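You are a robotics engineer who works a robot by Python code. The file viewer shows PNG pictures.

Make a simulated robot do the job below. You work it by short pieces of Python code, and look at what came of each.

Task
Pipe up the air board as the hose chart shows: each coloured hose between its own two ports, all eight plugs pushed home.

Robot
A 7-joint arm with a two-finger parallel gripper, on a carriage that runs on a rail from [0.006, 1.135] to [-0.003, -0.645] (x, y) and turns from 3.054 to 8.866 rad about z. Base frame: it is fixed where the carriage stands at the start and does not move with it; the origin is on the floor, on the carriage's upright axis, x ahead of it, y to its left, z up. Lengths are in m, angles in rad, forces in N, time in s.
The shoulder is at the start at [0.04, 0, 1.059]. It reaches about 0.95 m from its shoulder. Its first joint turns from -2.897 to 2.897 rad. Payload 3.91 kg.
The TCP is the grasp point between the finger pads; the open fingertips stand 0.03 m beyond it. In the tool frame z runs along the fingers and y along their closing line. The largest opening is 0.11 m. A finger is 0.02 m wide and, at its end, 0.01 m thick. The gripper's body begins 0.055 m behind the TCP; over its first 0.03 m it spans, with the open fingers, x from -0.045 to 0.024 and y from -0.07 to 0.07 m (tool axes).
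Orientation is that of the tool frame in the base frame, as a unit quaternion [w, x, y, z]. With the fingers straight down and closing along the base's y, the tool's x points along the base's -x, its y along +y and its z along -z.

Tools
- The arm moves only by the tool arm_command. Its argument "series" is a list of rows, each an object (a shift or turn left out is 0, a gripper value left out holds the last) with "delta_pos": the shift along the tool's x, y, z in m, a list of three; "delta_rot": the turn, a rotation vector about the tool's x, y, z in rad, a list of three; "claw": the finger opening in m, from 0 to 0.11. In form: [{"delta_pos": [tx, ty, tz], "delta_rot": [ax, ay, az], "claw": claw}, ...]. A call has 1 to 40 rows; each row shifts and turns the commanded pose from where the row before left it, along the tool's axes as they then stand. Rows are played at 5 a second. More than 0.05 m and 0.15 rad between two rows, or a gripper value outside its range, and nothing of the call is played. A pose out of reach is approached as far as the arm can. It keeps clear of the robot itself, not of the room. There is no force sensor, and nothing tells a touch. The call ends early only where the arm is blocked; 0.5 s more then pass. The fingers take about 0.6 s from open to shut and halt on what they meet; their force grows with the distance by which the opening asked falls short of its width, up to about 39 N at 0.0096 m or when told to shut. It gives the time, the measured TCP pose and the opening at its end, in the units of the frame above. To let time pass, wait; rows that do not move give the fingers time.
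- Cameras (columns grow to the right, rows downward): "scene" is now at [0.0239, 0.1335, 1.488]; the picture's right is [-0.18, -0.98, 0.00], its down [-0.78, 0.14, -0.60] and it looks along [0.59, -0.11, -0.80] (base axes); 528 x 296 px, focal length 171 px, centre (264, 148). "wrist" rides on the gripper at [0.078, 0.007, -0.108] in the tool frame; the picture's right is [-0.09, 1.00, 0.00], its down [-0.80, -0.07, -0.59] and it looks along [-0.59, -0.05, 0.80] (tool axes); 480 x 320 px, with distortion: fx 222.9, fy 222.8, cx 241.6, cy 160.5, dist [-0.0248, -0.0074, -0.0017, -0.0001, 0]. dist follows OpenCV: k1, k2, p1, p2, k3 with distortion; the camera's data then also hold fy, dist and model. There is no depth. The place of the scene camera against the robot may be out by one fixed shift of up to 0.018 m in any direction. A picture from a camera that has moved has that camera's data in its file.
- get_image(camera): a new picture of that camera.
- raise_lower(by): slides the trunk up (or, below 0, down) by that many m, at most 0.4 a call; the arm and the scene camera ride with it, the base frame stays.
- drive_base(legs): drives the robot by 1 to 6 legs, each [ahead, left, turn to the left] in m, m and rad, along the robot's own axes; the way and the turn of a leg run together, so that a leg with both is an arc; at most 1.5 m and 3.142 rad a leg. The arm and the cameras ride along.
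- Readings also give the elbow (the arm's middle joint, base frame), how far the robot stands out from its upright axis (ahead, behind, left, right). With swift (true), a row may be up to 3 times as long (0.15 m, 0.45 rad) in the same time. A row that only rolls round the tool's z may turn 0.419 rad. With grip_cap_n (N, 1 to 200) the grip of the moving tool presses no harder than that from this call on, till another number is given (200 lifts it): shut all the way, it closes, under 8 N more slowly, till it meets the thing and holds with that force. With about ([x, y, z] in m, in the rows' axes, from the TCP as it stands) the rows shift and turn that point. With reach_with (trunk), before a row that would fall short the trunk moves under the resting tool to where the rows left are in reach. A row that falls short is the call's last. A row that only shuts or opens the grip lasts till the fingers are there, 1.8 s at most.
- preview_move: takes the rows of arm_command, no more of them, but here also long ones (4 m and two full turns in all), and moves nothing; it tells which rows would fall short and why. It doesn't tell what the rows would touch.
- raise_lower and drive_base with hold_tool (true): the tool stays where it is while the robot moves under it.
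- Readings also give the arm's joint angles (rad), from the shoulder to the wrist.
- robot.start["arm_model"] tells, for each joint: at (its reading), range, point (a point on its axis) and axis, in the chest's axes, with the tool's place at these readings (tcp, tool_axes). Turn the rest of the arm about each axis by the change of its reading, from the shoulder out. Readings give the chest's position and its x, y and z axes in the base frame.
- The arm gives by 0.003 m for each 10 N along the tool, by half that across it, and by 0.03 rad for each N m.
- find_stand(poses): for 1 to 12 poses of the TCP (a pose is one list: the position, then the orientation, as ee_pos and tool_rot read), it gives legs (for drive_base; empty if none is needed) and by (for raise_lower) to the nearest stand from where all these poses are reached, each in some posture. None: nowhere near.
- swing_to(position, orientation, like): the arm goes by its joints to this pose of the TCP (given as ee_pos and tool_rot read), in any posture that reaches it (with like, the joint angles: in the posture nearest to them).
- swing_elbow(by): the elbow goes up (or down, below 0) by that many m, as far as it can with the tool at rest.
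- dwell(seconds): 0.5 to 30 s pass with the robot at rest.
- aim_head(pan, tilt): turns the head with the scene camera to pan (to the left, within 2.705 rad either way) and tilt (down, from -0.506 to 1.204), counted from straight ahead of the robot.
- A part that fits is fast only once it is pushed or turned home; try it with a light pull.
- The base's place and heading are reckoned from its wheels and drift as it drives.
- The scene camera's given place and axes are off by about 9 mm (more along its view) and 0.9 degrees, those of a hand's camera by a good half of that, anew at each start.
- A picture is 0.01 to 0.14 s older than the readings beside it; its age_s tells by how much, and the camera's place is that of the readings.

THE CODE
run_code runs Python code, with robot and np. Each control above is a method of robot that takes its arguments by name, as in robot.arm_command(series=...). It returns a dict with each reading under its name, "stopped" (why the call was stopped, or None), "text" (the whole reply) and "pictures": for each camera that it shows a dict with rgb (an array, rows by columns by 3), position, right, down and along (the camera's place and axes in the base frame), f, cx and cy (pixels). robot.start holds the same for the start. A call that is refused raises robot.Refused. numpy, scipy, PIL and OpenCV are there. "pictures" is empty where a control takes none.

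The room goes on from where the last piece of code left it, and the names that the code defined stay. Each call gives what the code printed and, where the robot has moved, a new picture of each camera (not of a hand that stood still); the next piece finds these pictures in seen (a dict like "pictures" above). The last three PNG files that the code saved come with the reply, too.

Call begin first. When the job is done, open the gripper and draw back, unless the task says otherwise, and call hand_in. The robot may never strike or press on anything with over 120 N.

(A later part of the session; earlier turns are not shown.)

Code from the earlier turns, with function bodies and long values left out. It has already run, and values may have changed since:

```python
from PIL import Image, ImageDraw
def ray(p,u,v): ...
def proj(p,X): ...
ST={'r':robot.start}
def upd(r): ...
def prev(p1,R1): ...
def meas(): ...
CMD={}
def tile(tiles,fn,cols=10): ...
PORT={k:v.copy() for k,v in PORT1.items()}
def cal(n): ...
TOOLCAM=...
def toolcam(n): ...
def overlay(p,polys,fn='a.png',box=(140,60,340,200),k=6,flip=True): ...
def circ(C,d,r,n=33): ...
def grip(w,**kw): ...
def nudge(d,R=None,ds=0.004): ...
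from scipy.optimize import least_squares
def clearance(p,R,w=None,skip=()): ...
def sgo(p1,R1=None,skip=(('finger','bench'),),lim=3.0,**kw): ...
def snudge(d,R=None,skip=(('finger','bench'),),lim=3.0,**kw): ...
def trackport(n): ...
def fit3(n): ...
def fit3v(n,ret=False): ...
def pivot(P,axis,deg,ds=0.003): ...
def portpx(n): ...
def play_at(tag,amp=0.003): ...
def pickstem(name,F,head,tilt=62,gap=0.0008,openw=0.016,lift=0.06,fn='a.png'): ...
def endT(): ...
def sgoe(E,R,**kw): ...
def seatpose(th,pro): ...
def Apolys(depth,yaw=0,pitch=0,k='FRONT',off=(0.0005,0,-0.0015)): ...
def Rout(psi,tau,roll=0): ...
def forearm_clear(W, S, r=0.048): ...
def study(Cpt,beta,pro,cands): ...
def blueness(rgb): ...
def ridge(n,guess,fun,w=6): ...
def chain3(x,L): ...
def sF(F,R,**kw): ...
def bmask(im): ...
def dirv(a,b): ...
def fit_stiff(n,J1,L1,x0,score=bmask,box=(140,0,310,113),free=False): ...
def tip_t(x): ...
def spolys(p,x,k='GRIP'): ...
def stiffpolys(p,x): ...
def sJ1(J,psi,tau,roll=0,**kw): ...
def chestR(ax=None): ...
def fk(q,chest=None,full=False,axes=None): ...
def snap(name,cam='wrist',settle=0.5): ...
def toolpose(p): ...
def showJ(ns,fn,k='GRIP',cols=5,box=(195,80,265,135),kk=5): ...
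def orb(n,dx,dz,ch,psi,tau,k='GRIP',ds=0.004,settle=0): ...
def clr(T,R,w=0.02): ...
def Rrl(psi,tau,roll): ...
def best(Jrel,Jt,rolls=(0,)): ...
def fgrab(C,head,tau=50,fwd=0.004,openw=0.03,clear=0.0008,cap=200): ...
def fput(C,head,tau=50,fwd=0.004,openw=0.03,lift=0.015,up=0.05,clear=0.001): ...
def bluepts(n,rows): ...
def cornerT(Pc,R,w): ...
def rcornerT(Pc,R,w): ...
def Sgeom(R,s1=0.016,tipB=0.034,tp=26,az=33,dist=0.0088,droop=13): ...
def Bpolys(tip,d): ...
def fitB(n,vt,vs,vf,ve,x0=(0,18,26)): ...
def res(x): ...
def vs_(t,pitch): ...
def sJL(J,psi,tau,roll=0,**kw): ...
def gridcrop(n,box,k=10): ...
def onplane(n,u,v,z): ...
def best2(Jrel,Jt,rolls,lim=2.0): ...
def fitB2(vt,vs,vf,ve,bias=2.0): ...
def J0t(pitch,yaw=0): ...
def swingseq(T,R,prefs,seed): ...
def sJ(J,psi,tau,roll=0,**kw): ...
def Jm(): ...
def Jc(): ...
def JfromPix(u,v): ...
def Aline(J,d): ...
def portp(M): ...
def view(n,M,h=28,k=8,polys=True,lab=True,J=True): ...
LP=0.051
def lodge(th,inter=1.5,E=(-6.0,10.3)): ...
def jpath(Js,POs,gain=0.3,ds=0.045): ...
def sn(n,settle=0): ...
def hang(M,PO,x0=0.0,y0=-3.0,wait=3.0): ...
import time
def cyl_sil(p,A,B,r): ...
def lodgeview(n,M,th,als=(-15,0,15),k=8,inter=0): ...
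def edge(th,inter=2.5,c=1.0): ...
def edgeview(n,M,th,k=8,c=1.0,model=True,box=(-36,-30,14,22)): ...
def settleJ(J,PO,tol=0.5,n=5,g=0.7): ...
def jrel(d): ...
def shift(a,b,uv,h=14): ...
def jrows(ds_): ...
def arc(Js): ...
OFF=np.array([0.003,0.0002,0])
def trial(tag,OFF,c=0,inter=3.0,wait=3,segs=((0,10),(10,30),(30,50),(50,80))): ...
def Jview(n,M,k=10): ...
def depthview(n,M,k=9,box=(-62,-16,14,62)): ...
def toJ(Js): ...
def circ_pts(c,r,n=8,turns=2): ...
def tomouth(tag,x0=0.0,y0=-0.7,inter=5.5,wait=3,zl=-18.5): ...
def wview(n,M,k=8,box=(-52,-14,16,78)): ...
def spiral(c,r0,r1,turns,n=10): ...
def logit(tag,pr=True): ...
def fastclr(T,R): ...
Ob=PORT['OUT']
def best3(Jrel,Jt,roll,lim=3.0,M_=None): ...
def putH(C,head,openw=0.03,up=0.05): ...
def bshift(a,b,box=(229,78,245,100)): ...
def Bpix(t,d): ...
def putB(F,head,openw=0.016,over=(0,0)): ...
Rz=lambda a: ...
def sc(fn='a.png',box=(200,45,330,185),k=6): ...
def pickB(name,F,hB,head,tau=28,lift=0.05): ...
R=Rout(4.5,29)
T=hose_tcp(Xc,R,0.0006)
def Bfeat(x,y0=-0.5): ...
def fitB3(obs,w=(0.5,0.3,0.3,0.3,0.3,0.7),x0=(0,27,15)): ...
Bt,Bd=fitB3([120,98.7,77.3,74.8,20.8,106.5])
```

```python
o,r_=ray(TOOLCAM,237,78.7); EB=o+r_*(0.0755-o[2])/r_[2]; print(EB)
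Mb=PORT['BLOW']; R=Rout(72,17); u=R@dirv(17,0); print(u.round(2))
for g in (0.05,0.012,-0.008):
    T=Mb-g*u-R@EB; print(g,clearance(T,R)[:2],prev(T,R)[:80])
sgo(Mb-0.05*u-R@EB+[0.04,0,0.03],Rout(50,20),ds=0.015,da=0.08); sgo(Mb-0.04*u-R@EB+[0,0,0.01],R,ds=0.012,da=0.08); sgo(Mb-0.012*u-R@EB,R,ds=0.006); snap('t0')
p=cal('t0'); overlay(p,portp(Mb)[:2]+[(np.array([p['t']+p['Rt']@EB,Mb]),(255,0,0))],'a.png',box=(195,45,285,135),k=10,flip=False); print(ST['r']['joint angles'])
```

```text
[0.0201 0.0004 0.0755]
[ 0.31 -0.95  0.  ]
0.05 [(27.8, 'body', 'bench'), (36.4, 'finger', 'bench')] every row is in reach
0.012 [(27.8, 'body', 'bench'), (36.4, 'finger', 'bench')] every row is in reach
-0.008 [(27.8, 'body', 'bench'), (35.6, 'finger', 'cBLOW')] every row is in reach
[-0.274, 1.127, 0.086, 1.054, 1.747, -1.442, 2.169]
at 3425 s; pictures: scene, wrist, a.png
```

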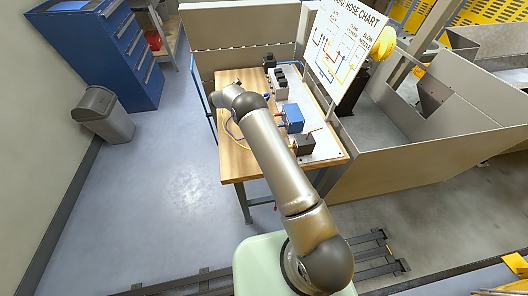

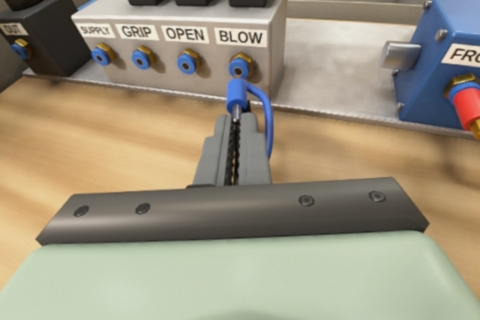

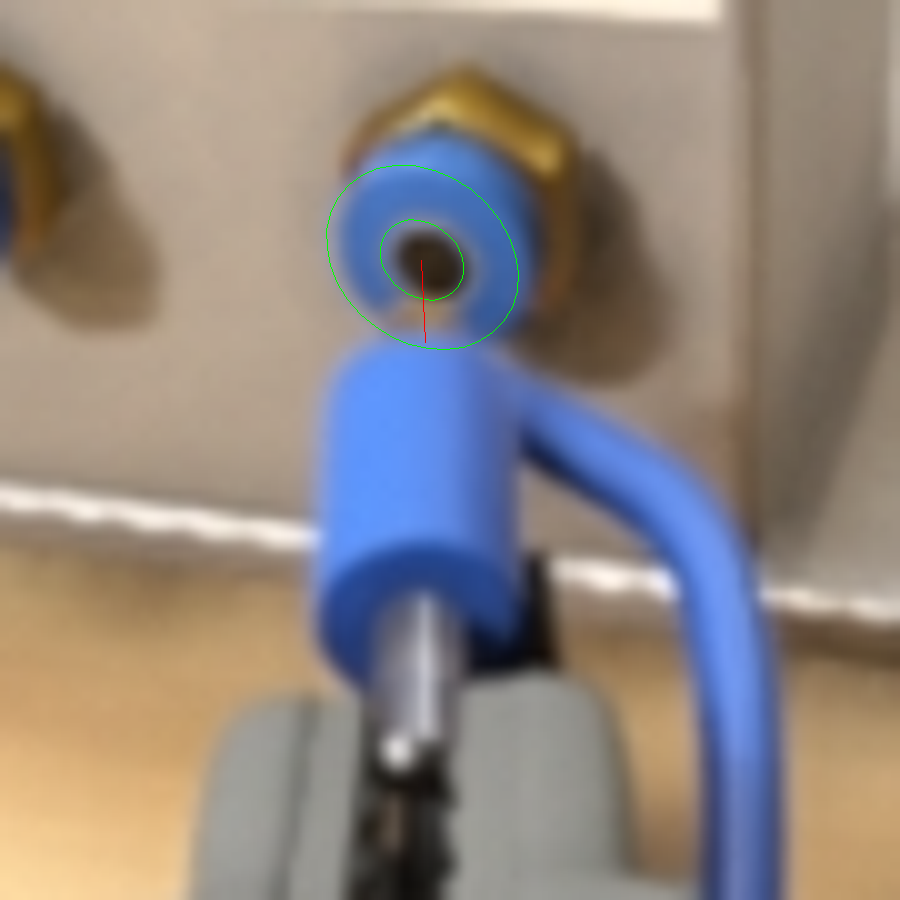

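```python
snudge(0.009*u+[-0.0007,0,0],ds=0.003); grip(0.0,grip_cap_n=8); ns=[]; sn('t1')
for i in range(4):
    snudge(0.0025*u,ds=0.0015); sn('t%d'%(2+i)); p,Rm=meas(); print(i,((p+Rm@EB-Mb)@u*1000).round(1),((CMD['p']+CMD['R']@EB-Mb)@u*1000).round(1),ST['r']['grip_width'])
tile([gridcrop(n,(212,58,268,140),6) for n in ns],'a.png',5)
```

```text
0 -0.0 -0.5 0.0055
1 0.6 2.0 0.0055
2 1.3 4.5 0.0055
3 1.9 7.0 0.0055
at 3430 s; pictures: scene, wrist, a.png
```

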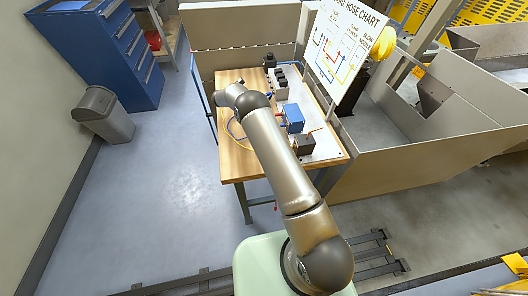

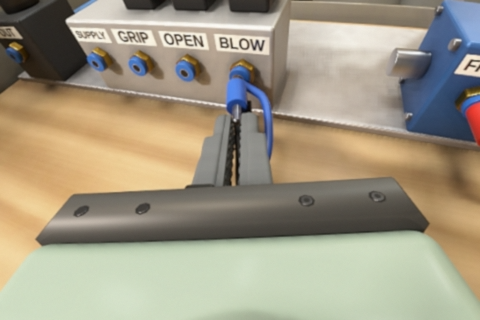

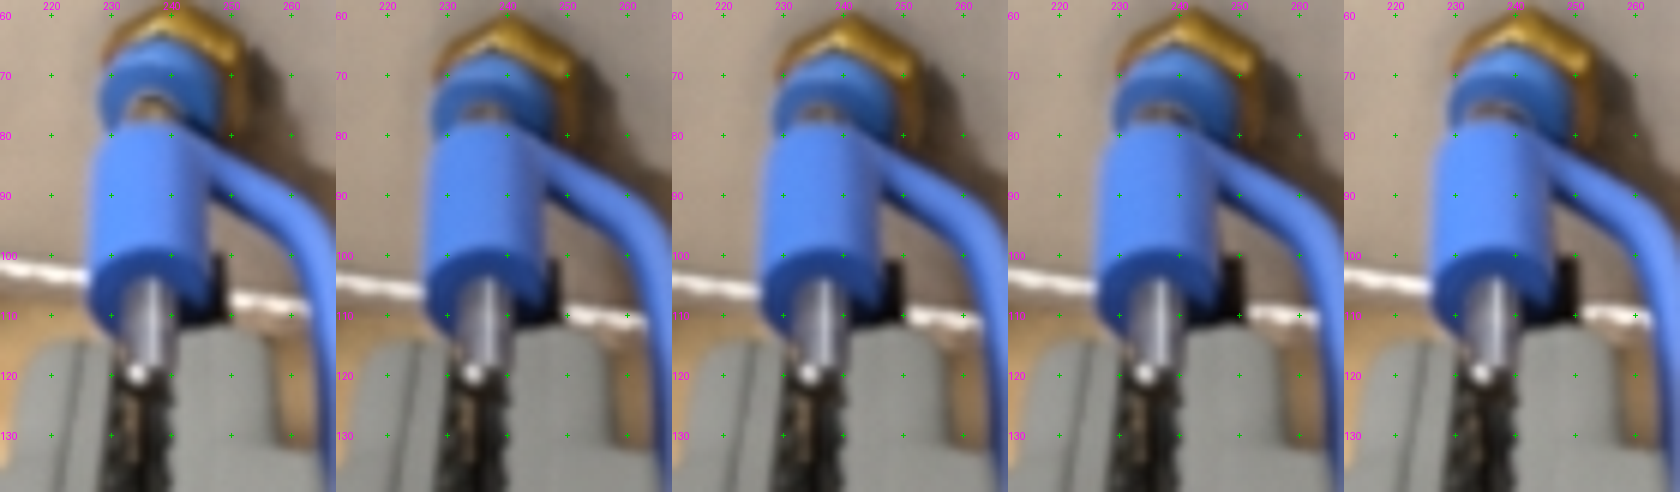

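```python
ns=[]
for c in (5,3):
    grip(0.0,grip_cap_n=c); upd(robot.dwell(seconds=0.7)); sn('t%d'%c); p,Rm=meas(); print(c,((p+Rm@EB-Mb)@u*1000).round(1),((CMD['p']+CMD['R']@EB-Mb)@u*1000).round(1),ST['r']['grip_width'])
tile([gridcrop(n,(212,58,268,140),8) for n in ns],'a.png',2)
```

```text
5 2.4 7.0 0.0058
3 2.4 7.0 0.0058
at 3433 s; pictures: scene, wrist, a.png
```

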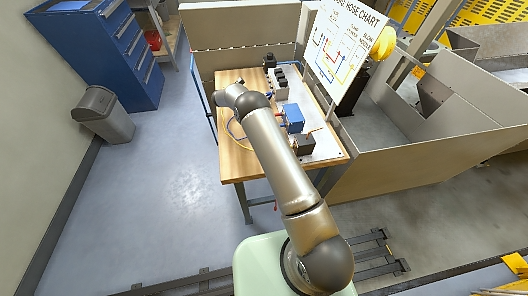

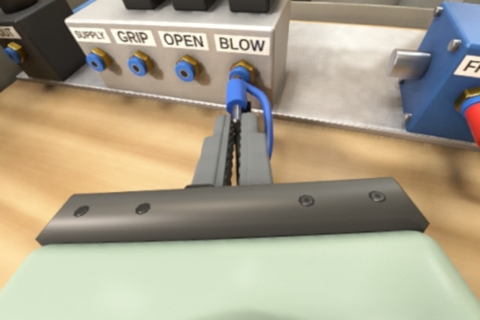

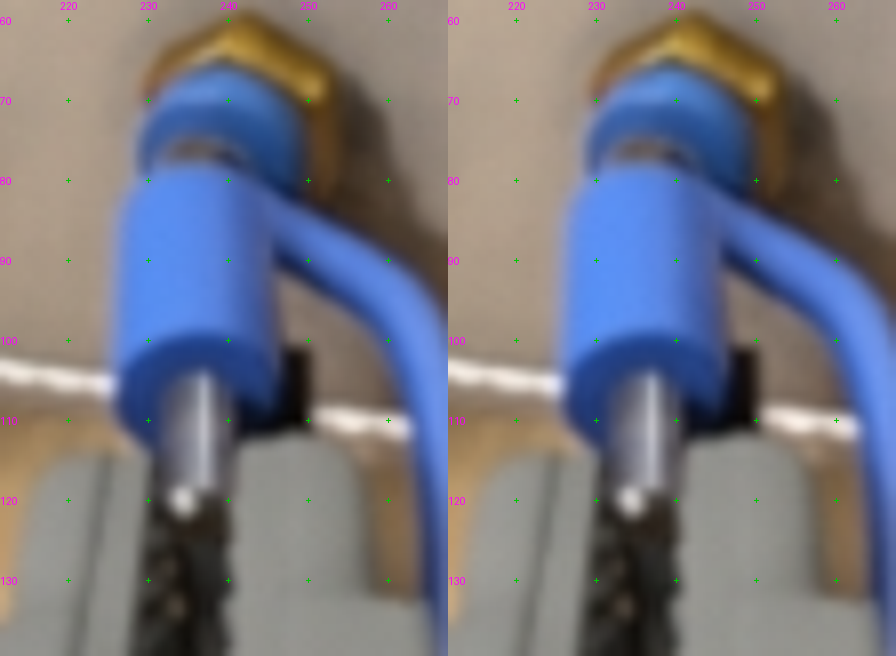

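```python
grip(0.0,grip_cap_n=15); snudge(-0.012*u,ds=0.004); snap('t0')
R=Rout(85,17); u=R@dirv(17,0); T=Mb+[-0.0007,0,0]-R@EB; print(prev(T+0.008*u,R))
sgo(T-0.005*u,R,ds=0.005,da=0.06); snap('t1'); snudge(0.006*u,ds=0.002); grip(0.0,grip_cap_n=3); ns=[]; sn('t2')
for i in range(3):
    snudge(0.002*u,ds=0.001); sn('t%d'%(3+i)); p,Rm=meas(); print(i,((p+Rm@EB-Mb)@u*1000).round(1),((CMD['p']+CMD['R']@EB-Mb)@u*1000).round(1),ST['r']['grip_width'])
tile([gridcrop(n,(212,58,268,140),6) for n in ['t1']+ns],'a.png',5)
```

```text
every row is in reach
0 1.3 2.8 0.006
1 1.5 4.8 0.006
2 2.0 6.8 0.0061
at 3441 s; pictures: scene, wrist, a.png
```

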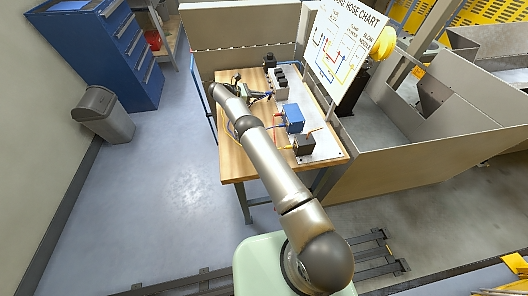

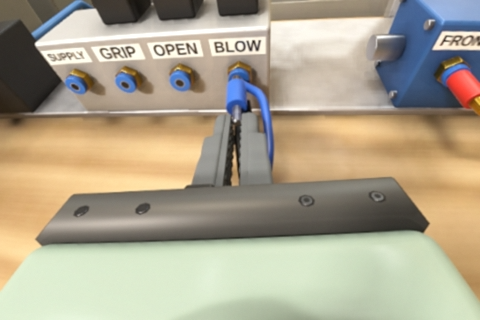

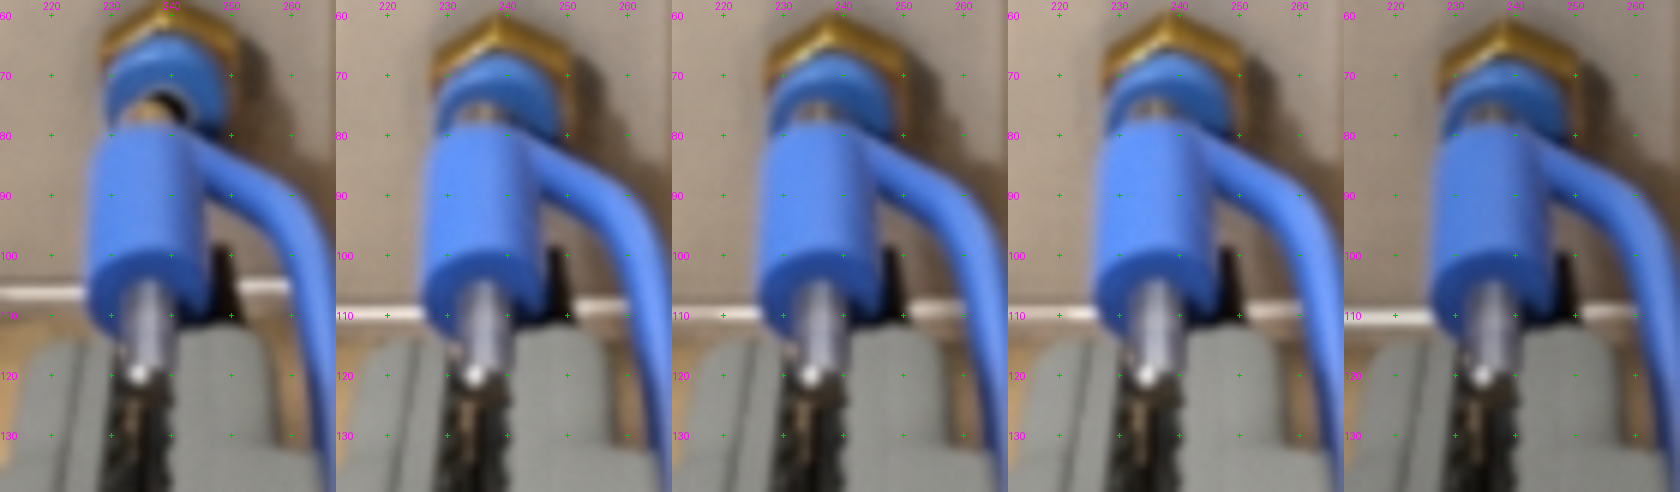

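```python
ns=[]
for i,dx in enumerate((0.001,0.001,-0.003,-0.001,0.002)):
    snudge([dx,0,0],ds=0.0005); sn('t%d'%i); p,Rm=meas(); g=(p+Rm@EB-Mb); print(i,(g*1000).round(1),((CMD['p']+CMD['R']@EB-Mb)*1000).round(1),ST['r']['grip_width'])
    if g@u>0.0045: break
tile([gridcrop(n,(212,58,268,140),6) for n in ns],'a.png',5)
```

```text
0 [ 0.7 -2.1 -0.3] [ 1.1 -6.8  0.3] 0.0061
1 [ 2.  -2.5  0.1] [ 2.1 -6.8  0.3] 0.0061
2 [-0.5 -1.8 -1. ] [-0.9 -6.8  0.3] 0.006
3 [-1.8 -3.1  0.4] [-1.9 -6.8  0.3] 0.0061
4 [ 0.6 -3.2  0.6] [ 0.1 -6.8  0.3] 0.006
at 3447 s; pictures: scene, wrist, a.png
```

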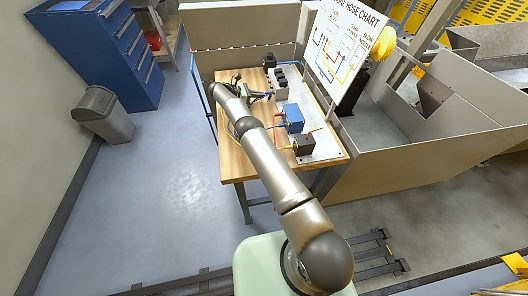

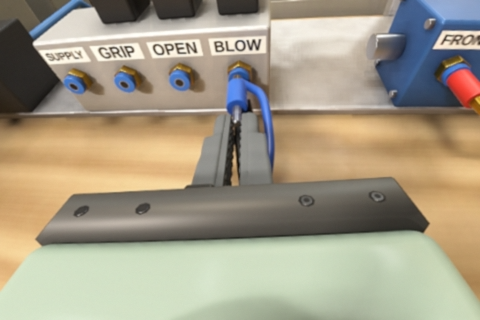

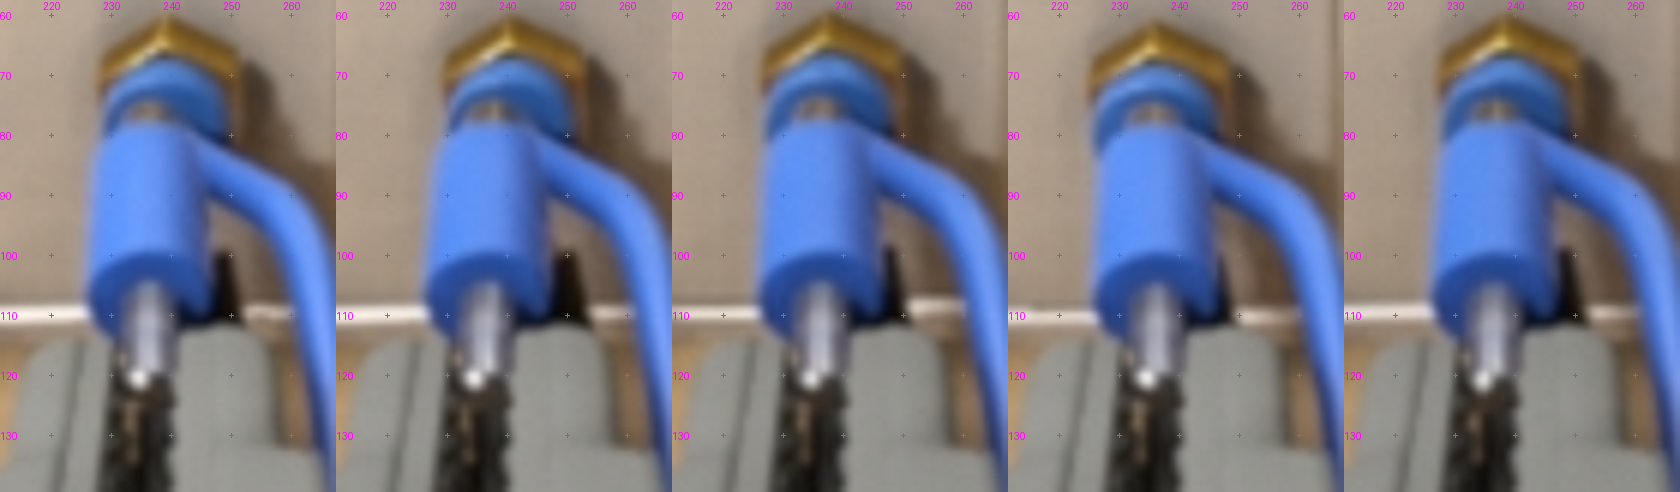

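```python
ns=[]; grip(0.0,grip_cap_n=2)
for i in range(4):
    snudge(0.0015*u,ds=0.001); upd(robot.dwell(seconds=1.0)); sn('t%d'%i); p,Rm=meas(); g=(p+Rm@EB-Mb); print(i,(g*1000).round(1),((CMD['p']+CMD['R']@EB-Mb)*1000).round(1),ST['r']['grip_width'])
    if g@u>0.008: break
tile([gridcrop(n,(212,58,268,140),6) for n in ns],'a.png',5)
```

```text
0 [ 0.6 -3.1  0.6] [ 0.2 -8.3  0.3] 0.006
1 [ 0.8 -4.6  0.4] [ 0.3 -9.8  0.3] 0.0061
2 [ 0.9 -6.7  0.4] [  0.5 -11.3   0.3] 0.0061
3 [ 1.  -9.5  0.2] [  0.6 -12.7   0.3] 0.0061
at 3454 s; pictures: scene, wrist, a.png
```

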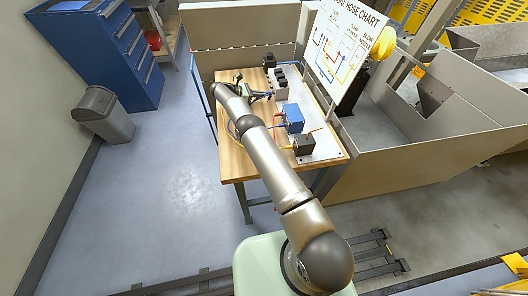

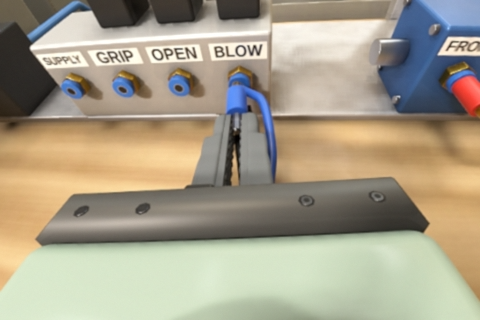

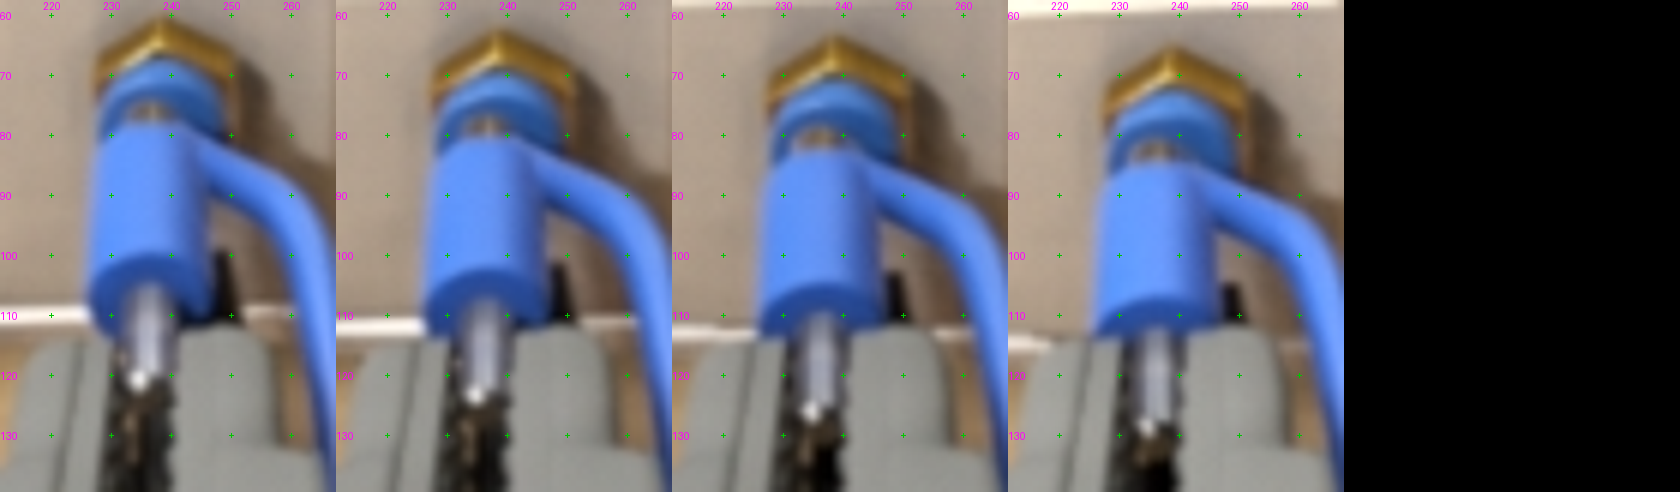

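```python
grip(0.0,grip_cap_n=200); print(ST['r']['grip_width']); snudge(-0.02*u,ds=0.005); snap('u0')
J_=np.array([0.017,0,0.072])
def sP(P,R,pt=None,**kw):
    pt=J_ if pt is None else pt; kw.setdefault('ds',0.015); kw.setdefault('da',0.1); return sgo(np.array(P)-R@pt,R,**kw)
sP([0.84,-0.05,0.88],Rout(55,20)); sP([0.95,-0.02,0.885],Rout(15,15)); upd(robot.dwell(seconds=2)); snap('u1')
sP([0.95,-0.02,0.885],Rout(15,15,-45)); upd(robot.dwell(seconds=2)); snap('u2')
sP([0.95,-0.02,0.885],Rout(15,12,-90)); upd(robot.dwell(seconds=2)); snap('u3'); print(ST['r']['joint angles'])
tile([gridcrop(n,(165,60,280,145),6) for n in ('u0','u1','u2','u3')],'a.png',2)
```

```text
0.0054
[-0.438, 1.084, -0.545, 1.213, 0.785, -0.375, 1.395]
at 3475 s; pictures: scene, wrist, a.png
```

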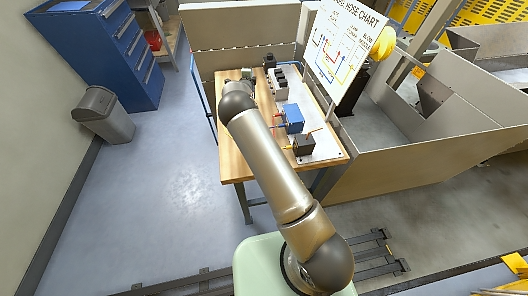

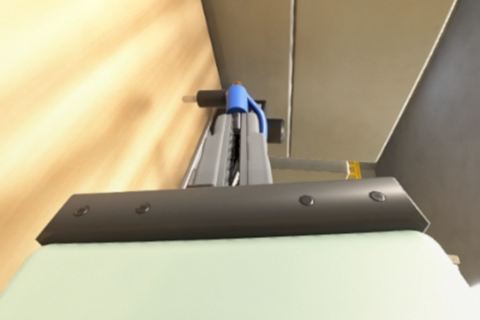

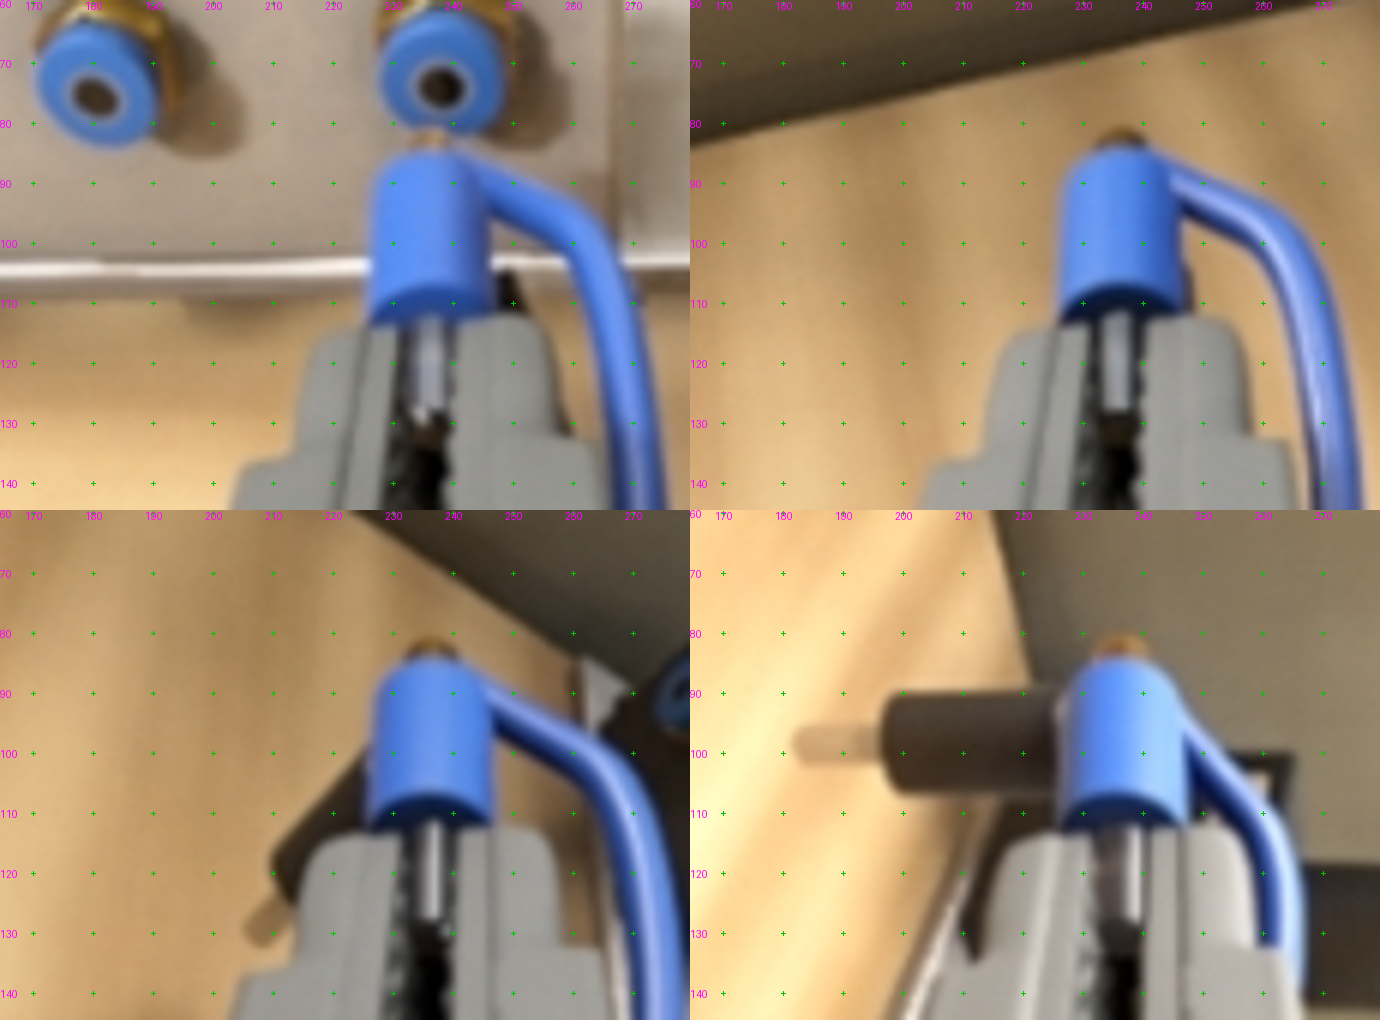

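```python
def Asil(p,J,d):
    return [(s,(0,255,255)) for s in cyl_sil(p,J+0.0345*d,J+0.0505*d,0.003)+cyl_sil(p,J+0.0085*d,J+0.0345*d,0.00735)]+[(circ(J+0.0505*d,d,0.003),(0,255,255)),(circ(J+0.0345*d,d,0.00735),(0,255,255)),(circ(J+0.0085*d,d,0.00735),(0,255,255)),(np.array([J]),(255,0,0))]
def showA(n,Jt,box=(170,70,280,145),k=7):
    p=cal(n); return overlay(p,Asil(p,p['t']+p['Rt']@Jt,np.array([0,0,-1.])),None,box=box,k=k,flip=False)
sP([0.95,-0.02,0.885],Rout(15,15,45)); upd(robot.dwell(seconds=2.5)); snap('u4')
o,r_=ray(TOOLCAM,236.5,98); Jt=o+r_*(0.068-o[2])/r_[2]; print(Jt)
tile([showA('u2',Jt),showA('u3',Jt),showA('u4',Jt,box=(190,70,300,145))],'a.png',2)
```

```text
[ 0.0067 -0.0011  0.068 ]
at 3484 s; pictures: scene, wrist, a.png
```

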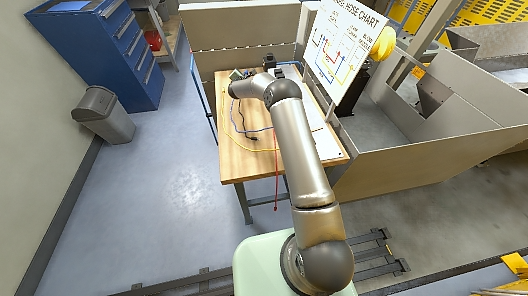

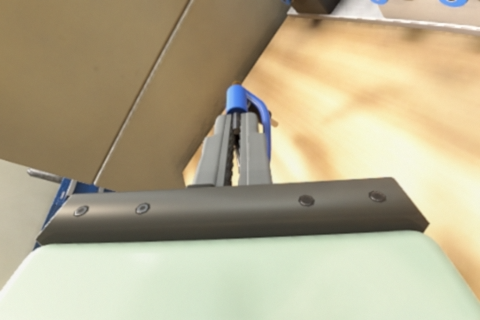

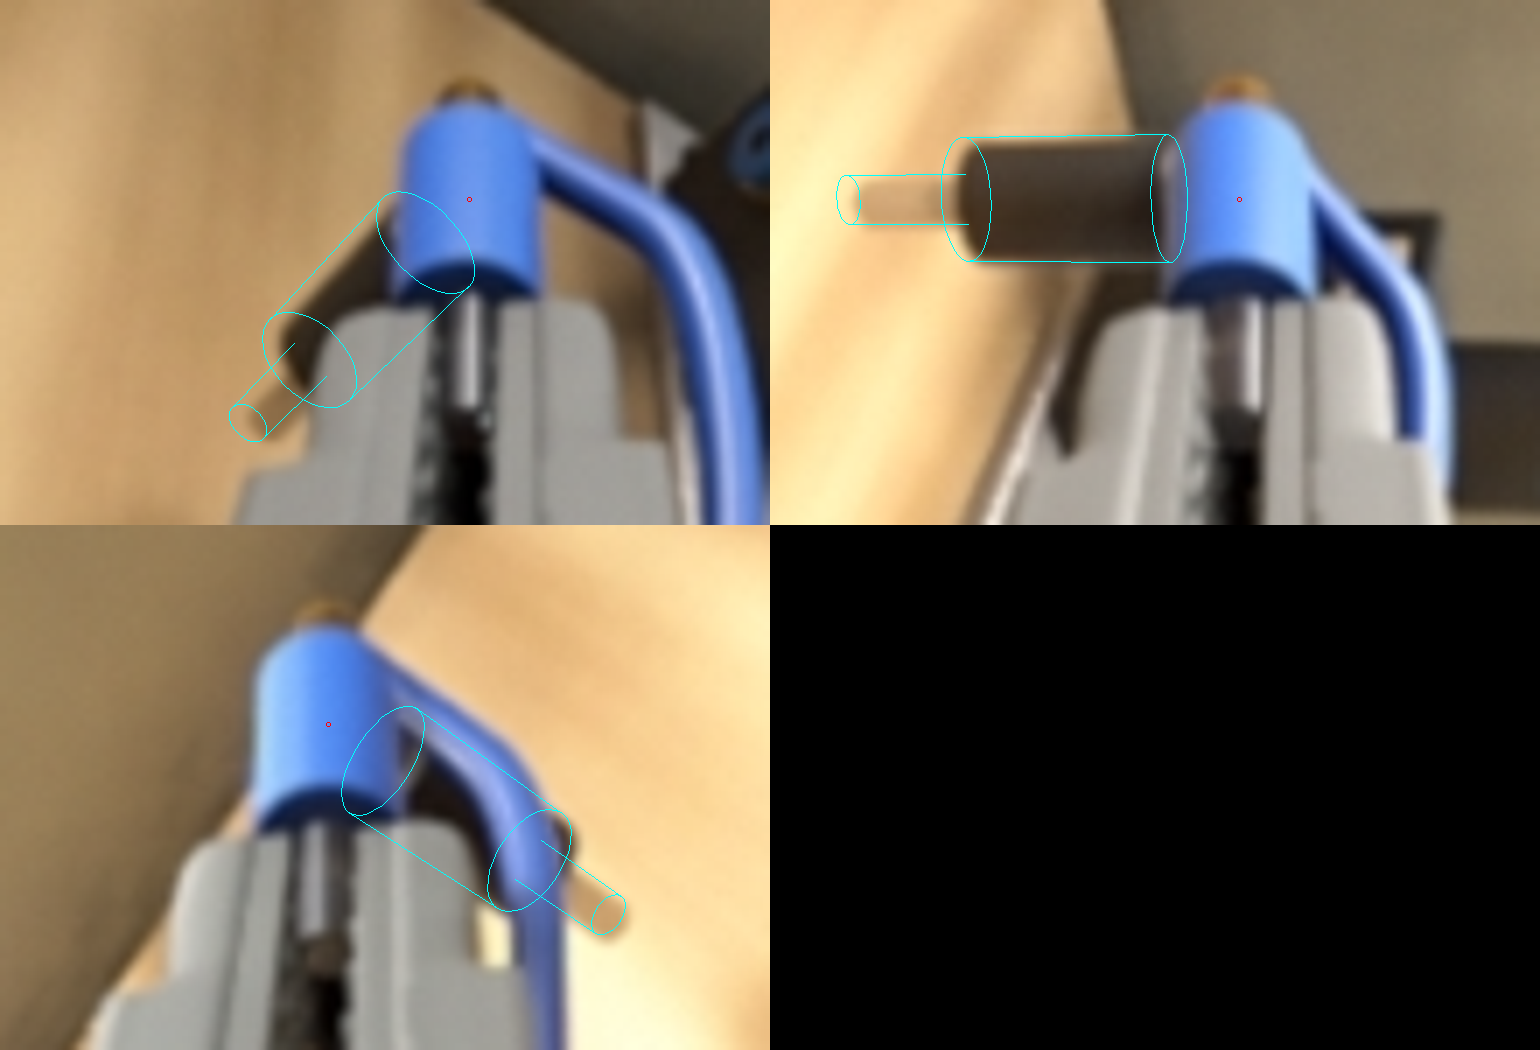

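```python
o,r_=ray(TOOLCAM,237.4,98.4); JT=o+r_*(0.071-o[2])/r_[2]; print(JT); t0=time.time()
for roll in (-90,-60,-30,0):
    print('  ',roll,[best3(j,JT,roll,lim=2.5) for j in ((0,0,55),(0,16,53),(0,33,40),(0,46,8),(0,46,-17),(0,38,0))])
print(time.time()-t0); r=ST['r']; print(r['chest position'],r['robot x, y, heading'],r['joint angles'])
```

```text
[ 0.0052 -0.0006  0.071 ]
   -90 [(8, 7, 779.9), (8, 2, 778.0), (3, 0, 775.9), (4, 0, 776.1), (4, 11, 781.3), (8, 4, 778.5)]
   -60 [(2, 11, 780.5), (6, 3, 777.1), (4, 2, 776.3), (6, 3, 777.1), (7, 14, 784.9), (9, 7, 780.3)]
   -30 [(4, 10, 779.7), (5, 6, 777.7), (2, 4, 776.3), (4, 3, 776.4), (7, 13, 783.6), (8, 7, 779.6)]
   0 [(9, 4, 779.4), (3, 5, 776.8), (7, 1, 777.8), (8, 1, 778.4), (8, 8, 780.4), (11, 4, 781.1)]
21.982263803482056
[-0.0011, -0.0591, 0.9603] [-0.0004, -0.0594, -0.0] [0.007, 1.072, 0.372, 1.141, 0.846, -0.668, 2.965]
at 3484 s; pictures: none, as the robot has not moved
```

```python
q=np.array(ST['r']['joint angles']); p,Rt,pts=fk(q,full=True); print(pts.round(4)); print(ST['r']['elbow'])
for nm,j,po in (('hang',(0,0,55),(8,7,-90)),('hang60',(0,0,55),(2,11,-60)),('lad',(0,46,-17),(4,11,-90)),('push',(0,38,0),(8,4,-90))):
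    R=Rout(*po); T=Ob+np.array(j)/1000-R@JT; W=T-0.205*R[:,2]; print(nm,W.round(4),'dist',np.linalg.norm(W-pts[1]).round(4),prev(T,R)[:150])
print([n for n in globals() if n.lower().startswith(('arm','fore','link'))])
```

```text
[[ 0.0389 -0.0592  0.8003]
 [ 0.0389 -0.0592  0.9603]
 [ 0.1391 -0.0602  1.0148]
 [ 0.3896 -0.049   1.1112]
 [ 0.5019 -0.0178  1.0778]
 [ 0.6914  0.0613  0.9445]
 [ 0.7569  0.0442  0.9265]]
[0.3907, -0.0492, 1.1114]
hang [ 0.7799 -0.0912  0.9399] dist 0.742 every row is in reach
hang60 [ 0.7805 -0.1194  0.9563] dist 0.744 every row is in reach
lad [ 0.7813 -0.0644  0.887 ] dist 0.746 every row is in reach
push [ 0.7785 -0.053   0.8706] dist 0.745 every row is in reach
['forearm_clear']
at 3486 s; pictures: scene, wrist
```

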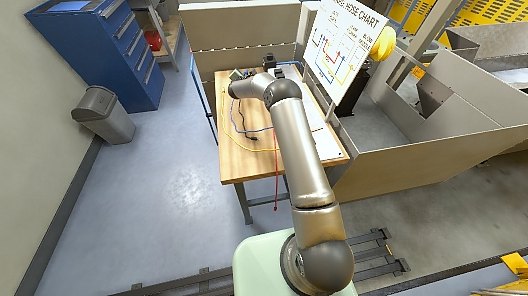

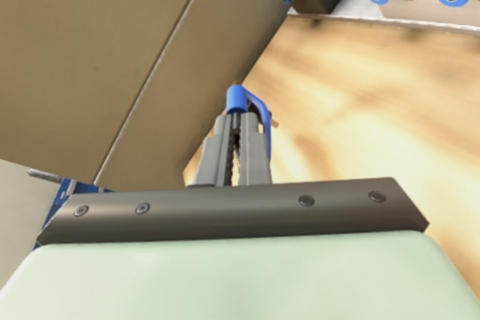

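```python
M=PORT['OPEN']; PO=(27,12,-90); R=Rout(*PO)
for j in ((0,0,55),(0,46,-18),(0,36,0)): T=M+np.array(j)/1000-R@JT; print(clearance(T,R)[:2],prev(T,R)[:60])
sP([0.93,-0.03,0.90],Rout(20,15,0),JT); sP([0.86,-0.06,0.905],Rout(25,12,-50),JT); sP(M+[0,0.035,0.055],R,JT)
hang(M,PO,x0=0,y0=0,wait=0.5); s=edge(0,-1.5,0); nudge(0.7*(M+s-Jm())); upd(robot.dwell(seconds=3)); snap('v0')
def hangview(n,M,k=12):
    p=cal(n); J=p['t']+p['Rt']@JT; uv=proj(p,M)[0].round().astype(int); box=(uv[0]-16,uv[1]-24,uv[0]+40,uv[1]+20)
    ims=[overlay(p,pl,None,box=box,k=k,flip=False) for pl in ([],Asil(p,J,np.array([0,0,-1.]))+portp(M)+[(np.array([M+[0,0,0.0085]]),(255,0,0))])]
    ImageDraw.Draw(ims[0]).text((2,2),'%s %s'%(n,((J-M)*1000).round(1)),fill=(255,0,0)); return ims
tile(hangview('v0',M),'a.png',2); print(ST['r']['joint angles'])
```

```text
[(30.3, 'finger', 'valve'), (41.0, 'finger', 'cBLOW')] every row is in reach
[(4.0, 'body', 'bench'), (26.5, 'finger', 'bench')] every row is in reach
[(22.0, 'body', 'bench'), (40.5, 'finger', 'cBLOW')] every row is in reach
[-0.197, 0.726, -0.126, 1.719, 0.829, -0.768, 1.134]
at 3502 s; pictures: scene, wrist, a.png
```

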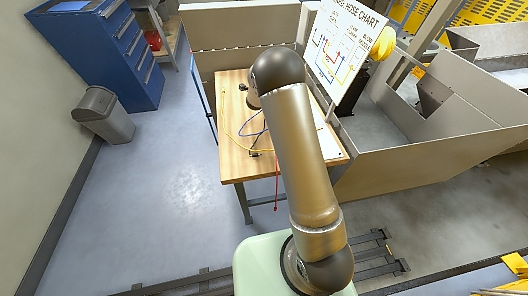

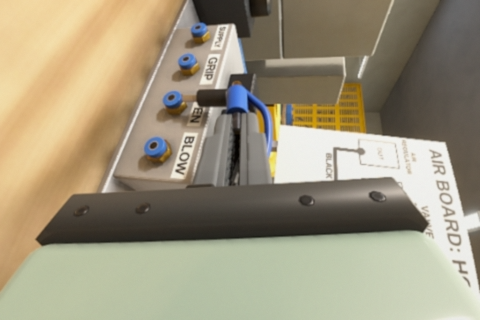

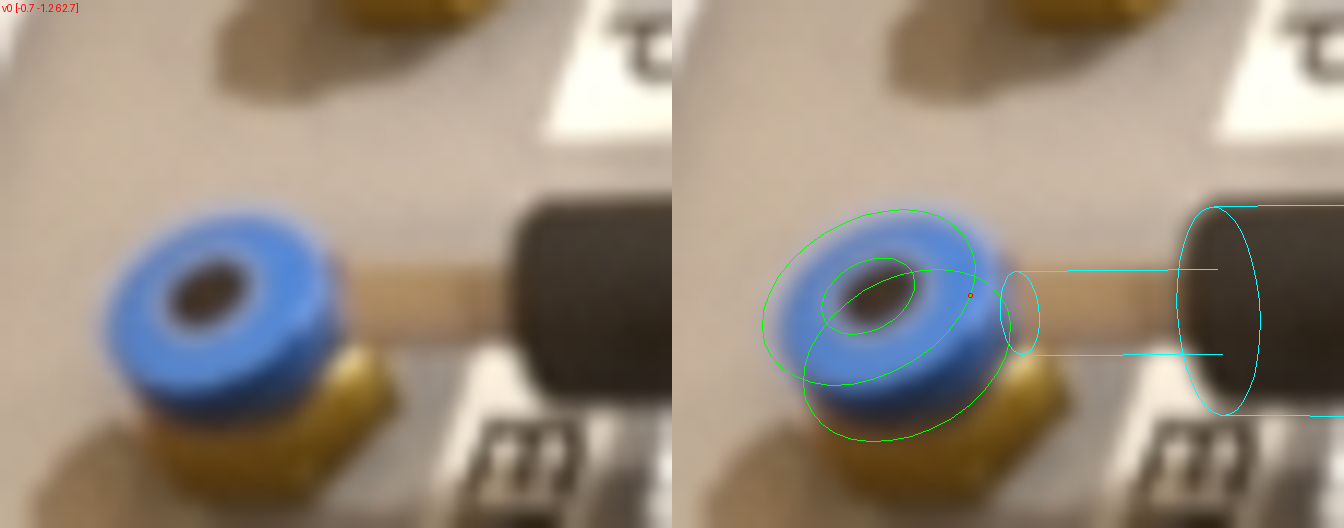

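```python
def edge2(th,dz=5.5,dy=3.5):
    t=np.radians(th); return edge(th,0,0)-np.array([0,min(dz*np.sin(t),dy),dz*np.cos(t)])/1000
def pv(n,M,th,k=6):
    p=cal(n); J=M+OFF+edge(th,0,0); tip=M+OFF+edge(th,LP*1000,0); d=(tip-J)/np.linalg.norm(tip-J); uv=proj(p,M)[0].round().astype(int)
    im=overlay(p,Asil(p,J,d)[:5]+portp(M)[:2],None,box=(165,70,265,165),k=k,flip=False); ImageDraw.Draw(im).text((2,2),'%s %s'%(n,((p['t']+p['Rt']@JT-M)*1000).round(1)),fill=(255,0,0)); return im
OFF=np.array([0,0,0.0012]); toJ([(0.3,-0.2,61.5)]); 
cur_=edge(0,-0.8,0); arc([cur_,edge2(0)]); sn('w0'); ims=[pv('w0',M,0,4)]
for a,b in ((0,20),(20,40),(40,60),(60,70),(70,90)):
    arc([edge2(th) for th in range(a,b+1,10)]); sn('w%d'%b); ims.append(pv('w%d'%b,M,b,4))
tile(ims,'a.png',3); print(((Jc()-M)*1000).round(1))
```

```text
[ 0.3 47.3  9.7]
at 3511 s; pictures: scene, wrist, a.png
```

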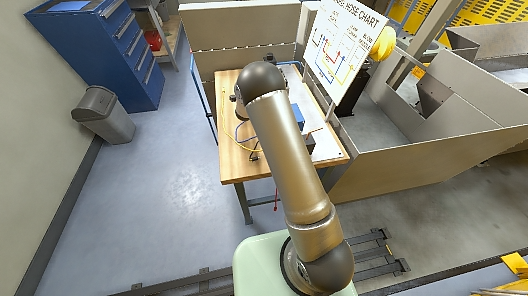

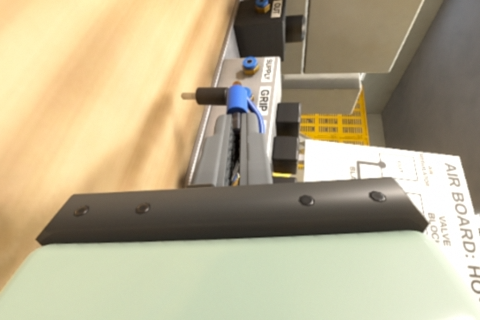

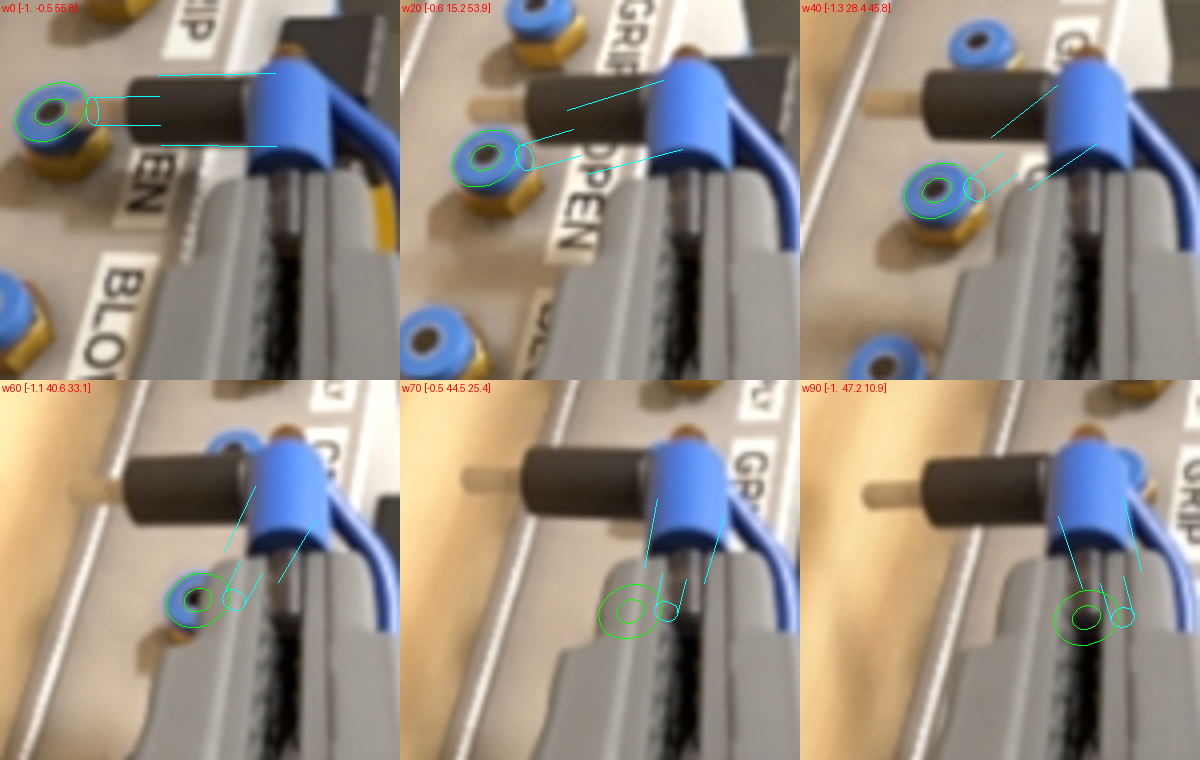

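```python
def setJT(u_,v_,z):
    global JT
    o,r_=ray(TOOLCAM,u_,v_); JT=o+r_*(z/1000-o[2])/r_[2]; return (JT*1000).round(1)
print(setJT(237.4,98.2,68))
def start(tag,x0=0,y0=0,z0=1.2,wait=3):
    global OFF
    OFF=np.array([x0,y0,z0])/1000
    hang(M,PO,x0=x0,y0=y0,wait=0.5); s=edge(0,-2,0); nudge(0.6*(M+OFF+s-Jm())+0.4*(M+OFF+s-Jc())); upd(robot.dwell(seconds=wait)); sn(tag+'a')
    arc([s,edge2(0)]); sn(tag+'b')
    return hangview(tag+'a',M,k=8)+hangview(tag+'b',M,k=8)
tile(start('x'),'a.png',2)
```

```text
[ 6.5 -0.4 68. ]
at 3523 s; pictures: scene, wrist, a.png
```

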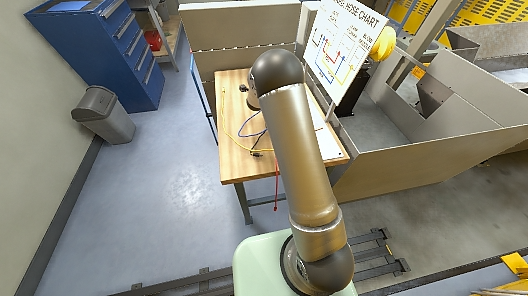

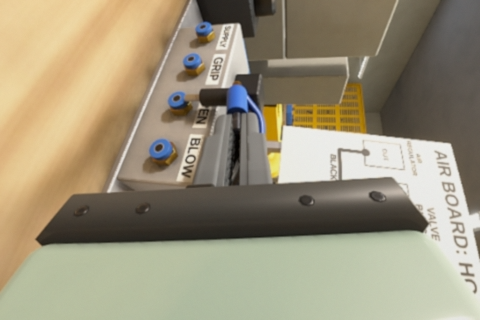

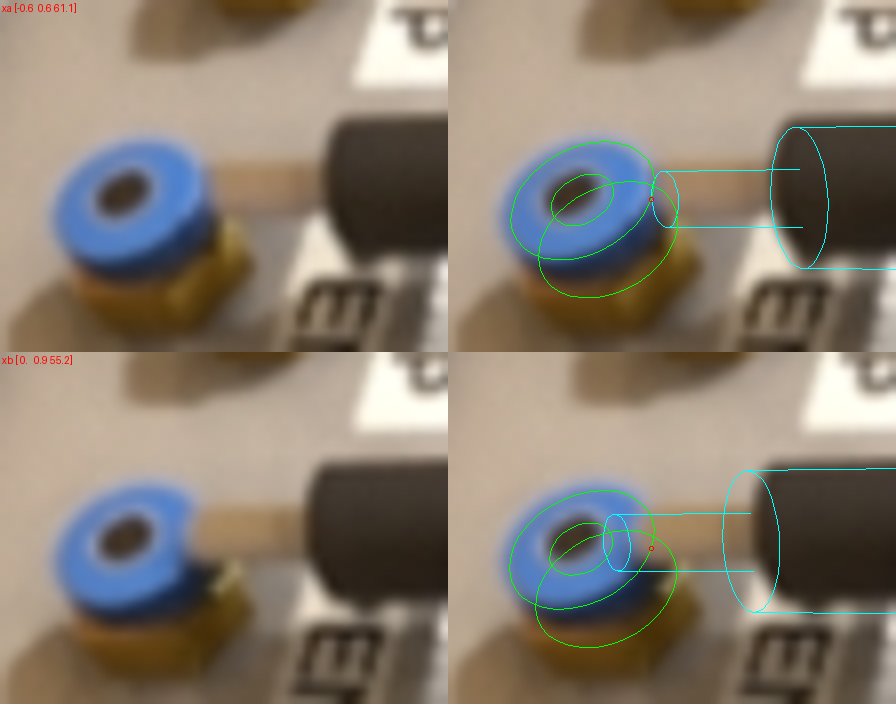

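```python
def pivot(tag,segs=((0,20),(20,40),(40,60),(60,70),(70,90)),k=4,**kw):
    ims=[]
    for a,b in segs:
        arc([edge2(th,**kw) for th in range(a,b+1,10)]); sn(tag+'%d'%b); ims.append(pv(tag+'%d'%b,M,b,k))
    return ims
tile(pivot('w'),'a.png',3); print(((Jc()-M)*1000).round(1))
```

```text
[ 0.1 47.6  9.7]
at 3528 s; pictures: scene, wrist, a.png
```

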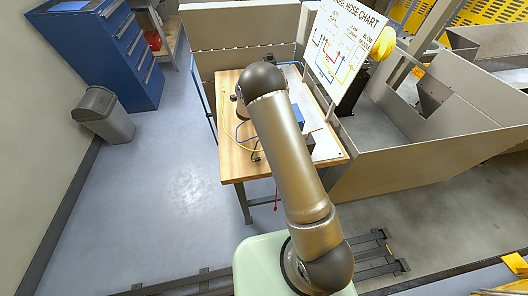

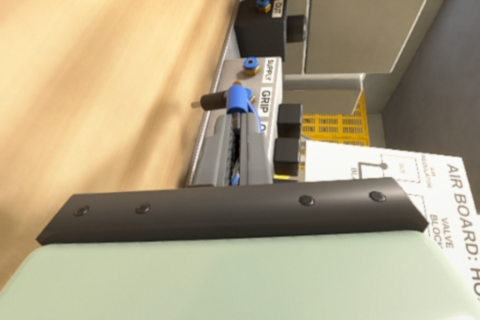

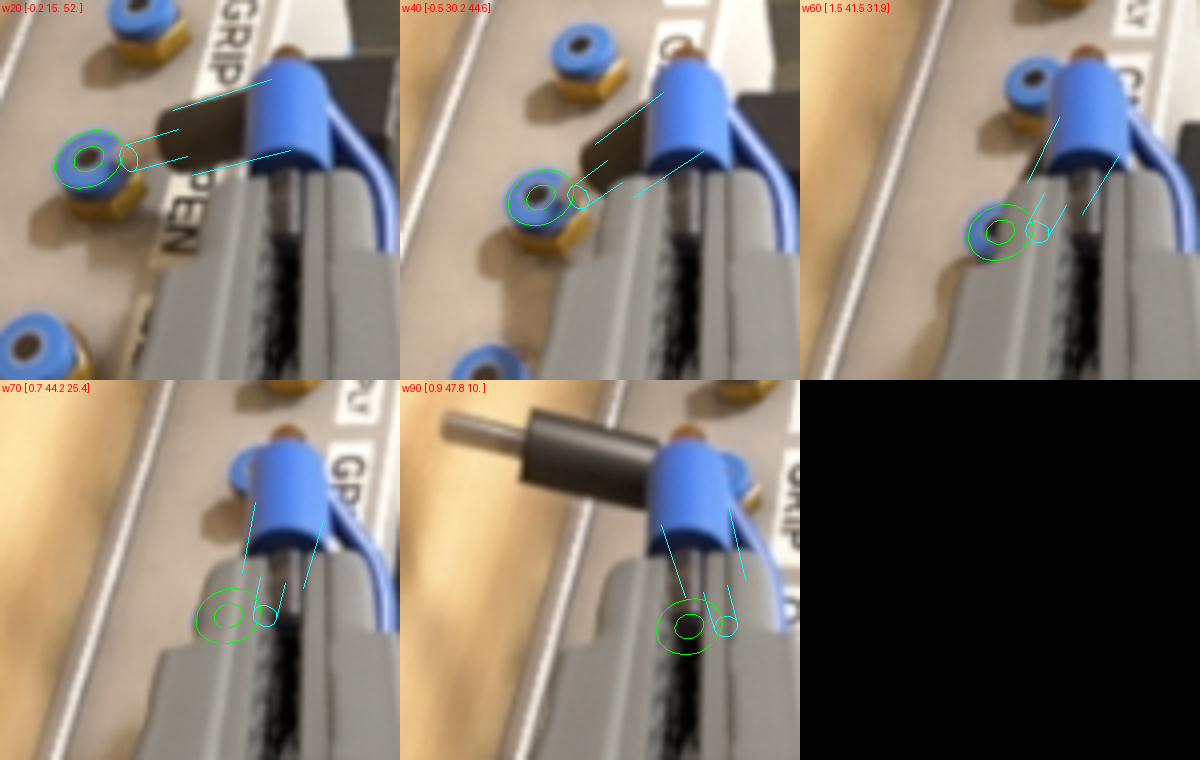

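```python
ims=start('x',y0=-0.5); tile(ims[2:],'b.png',2)
ims=pivot('w',segs=((0,30),(30,60),(60,70),(70,80),(80,90)),dz=6.0,dy=5.2); tile(ims,'a.png',3); print(((Jc()-M)*1000).round(1))
```

```text
[-0.2 45.  10.2]
at 3545 s; pictures: scene, wrist, b.png, a.png
```

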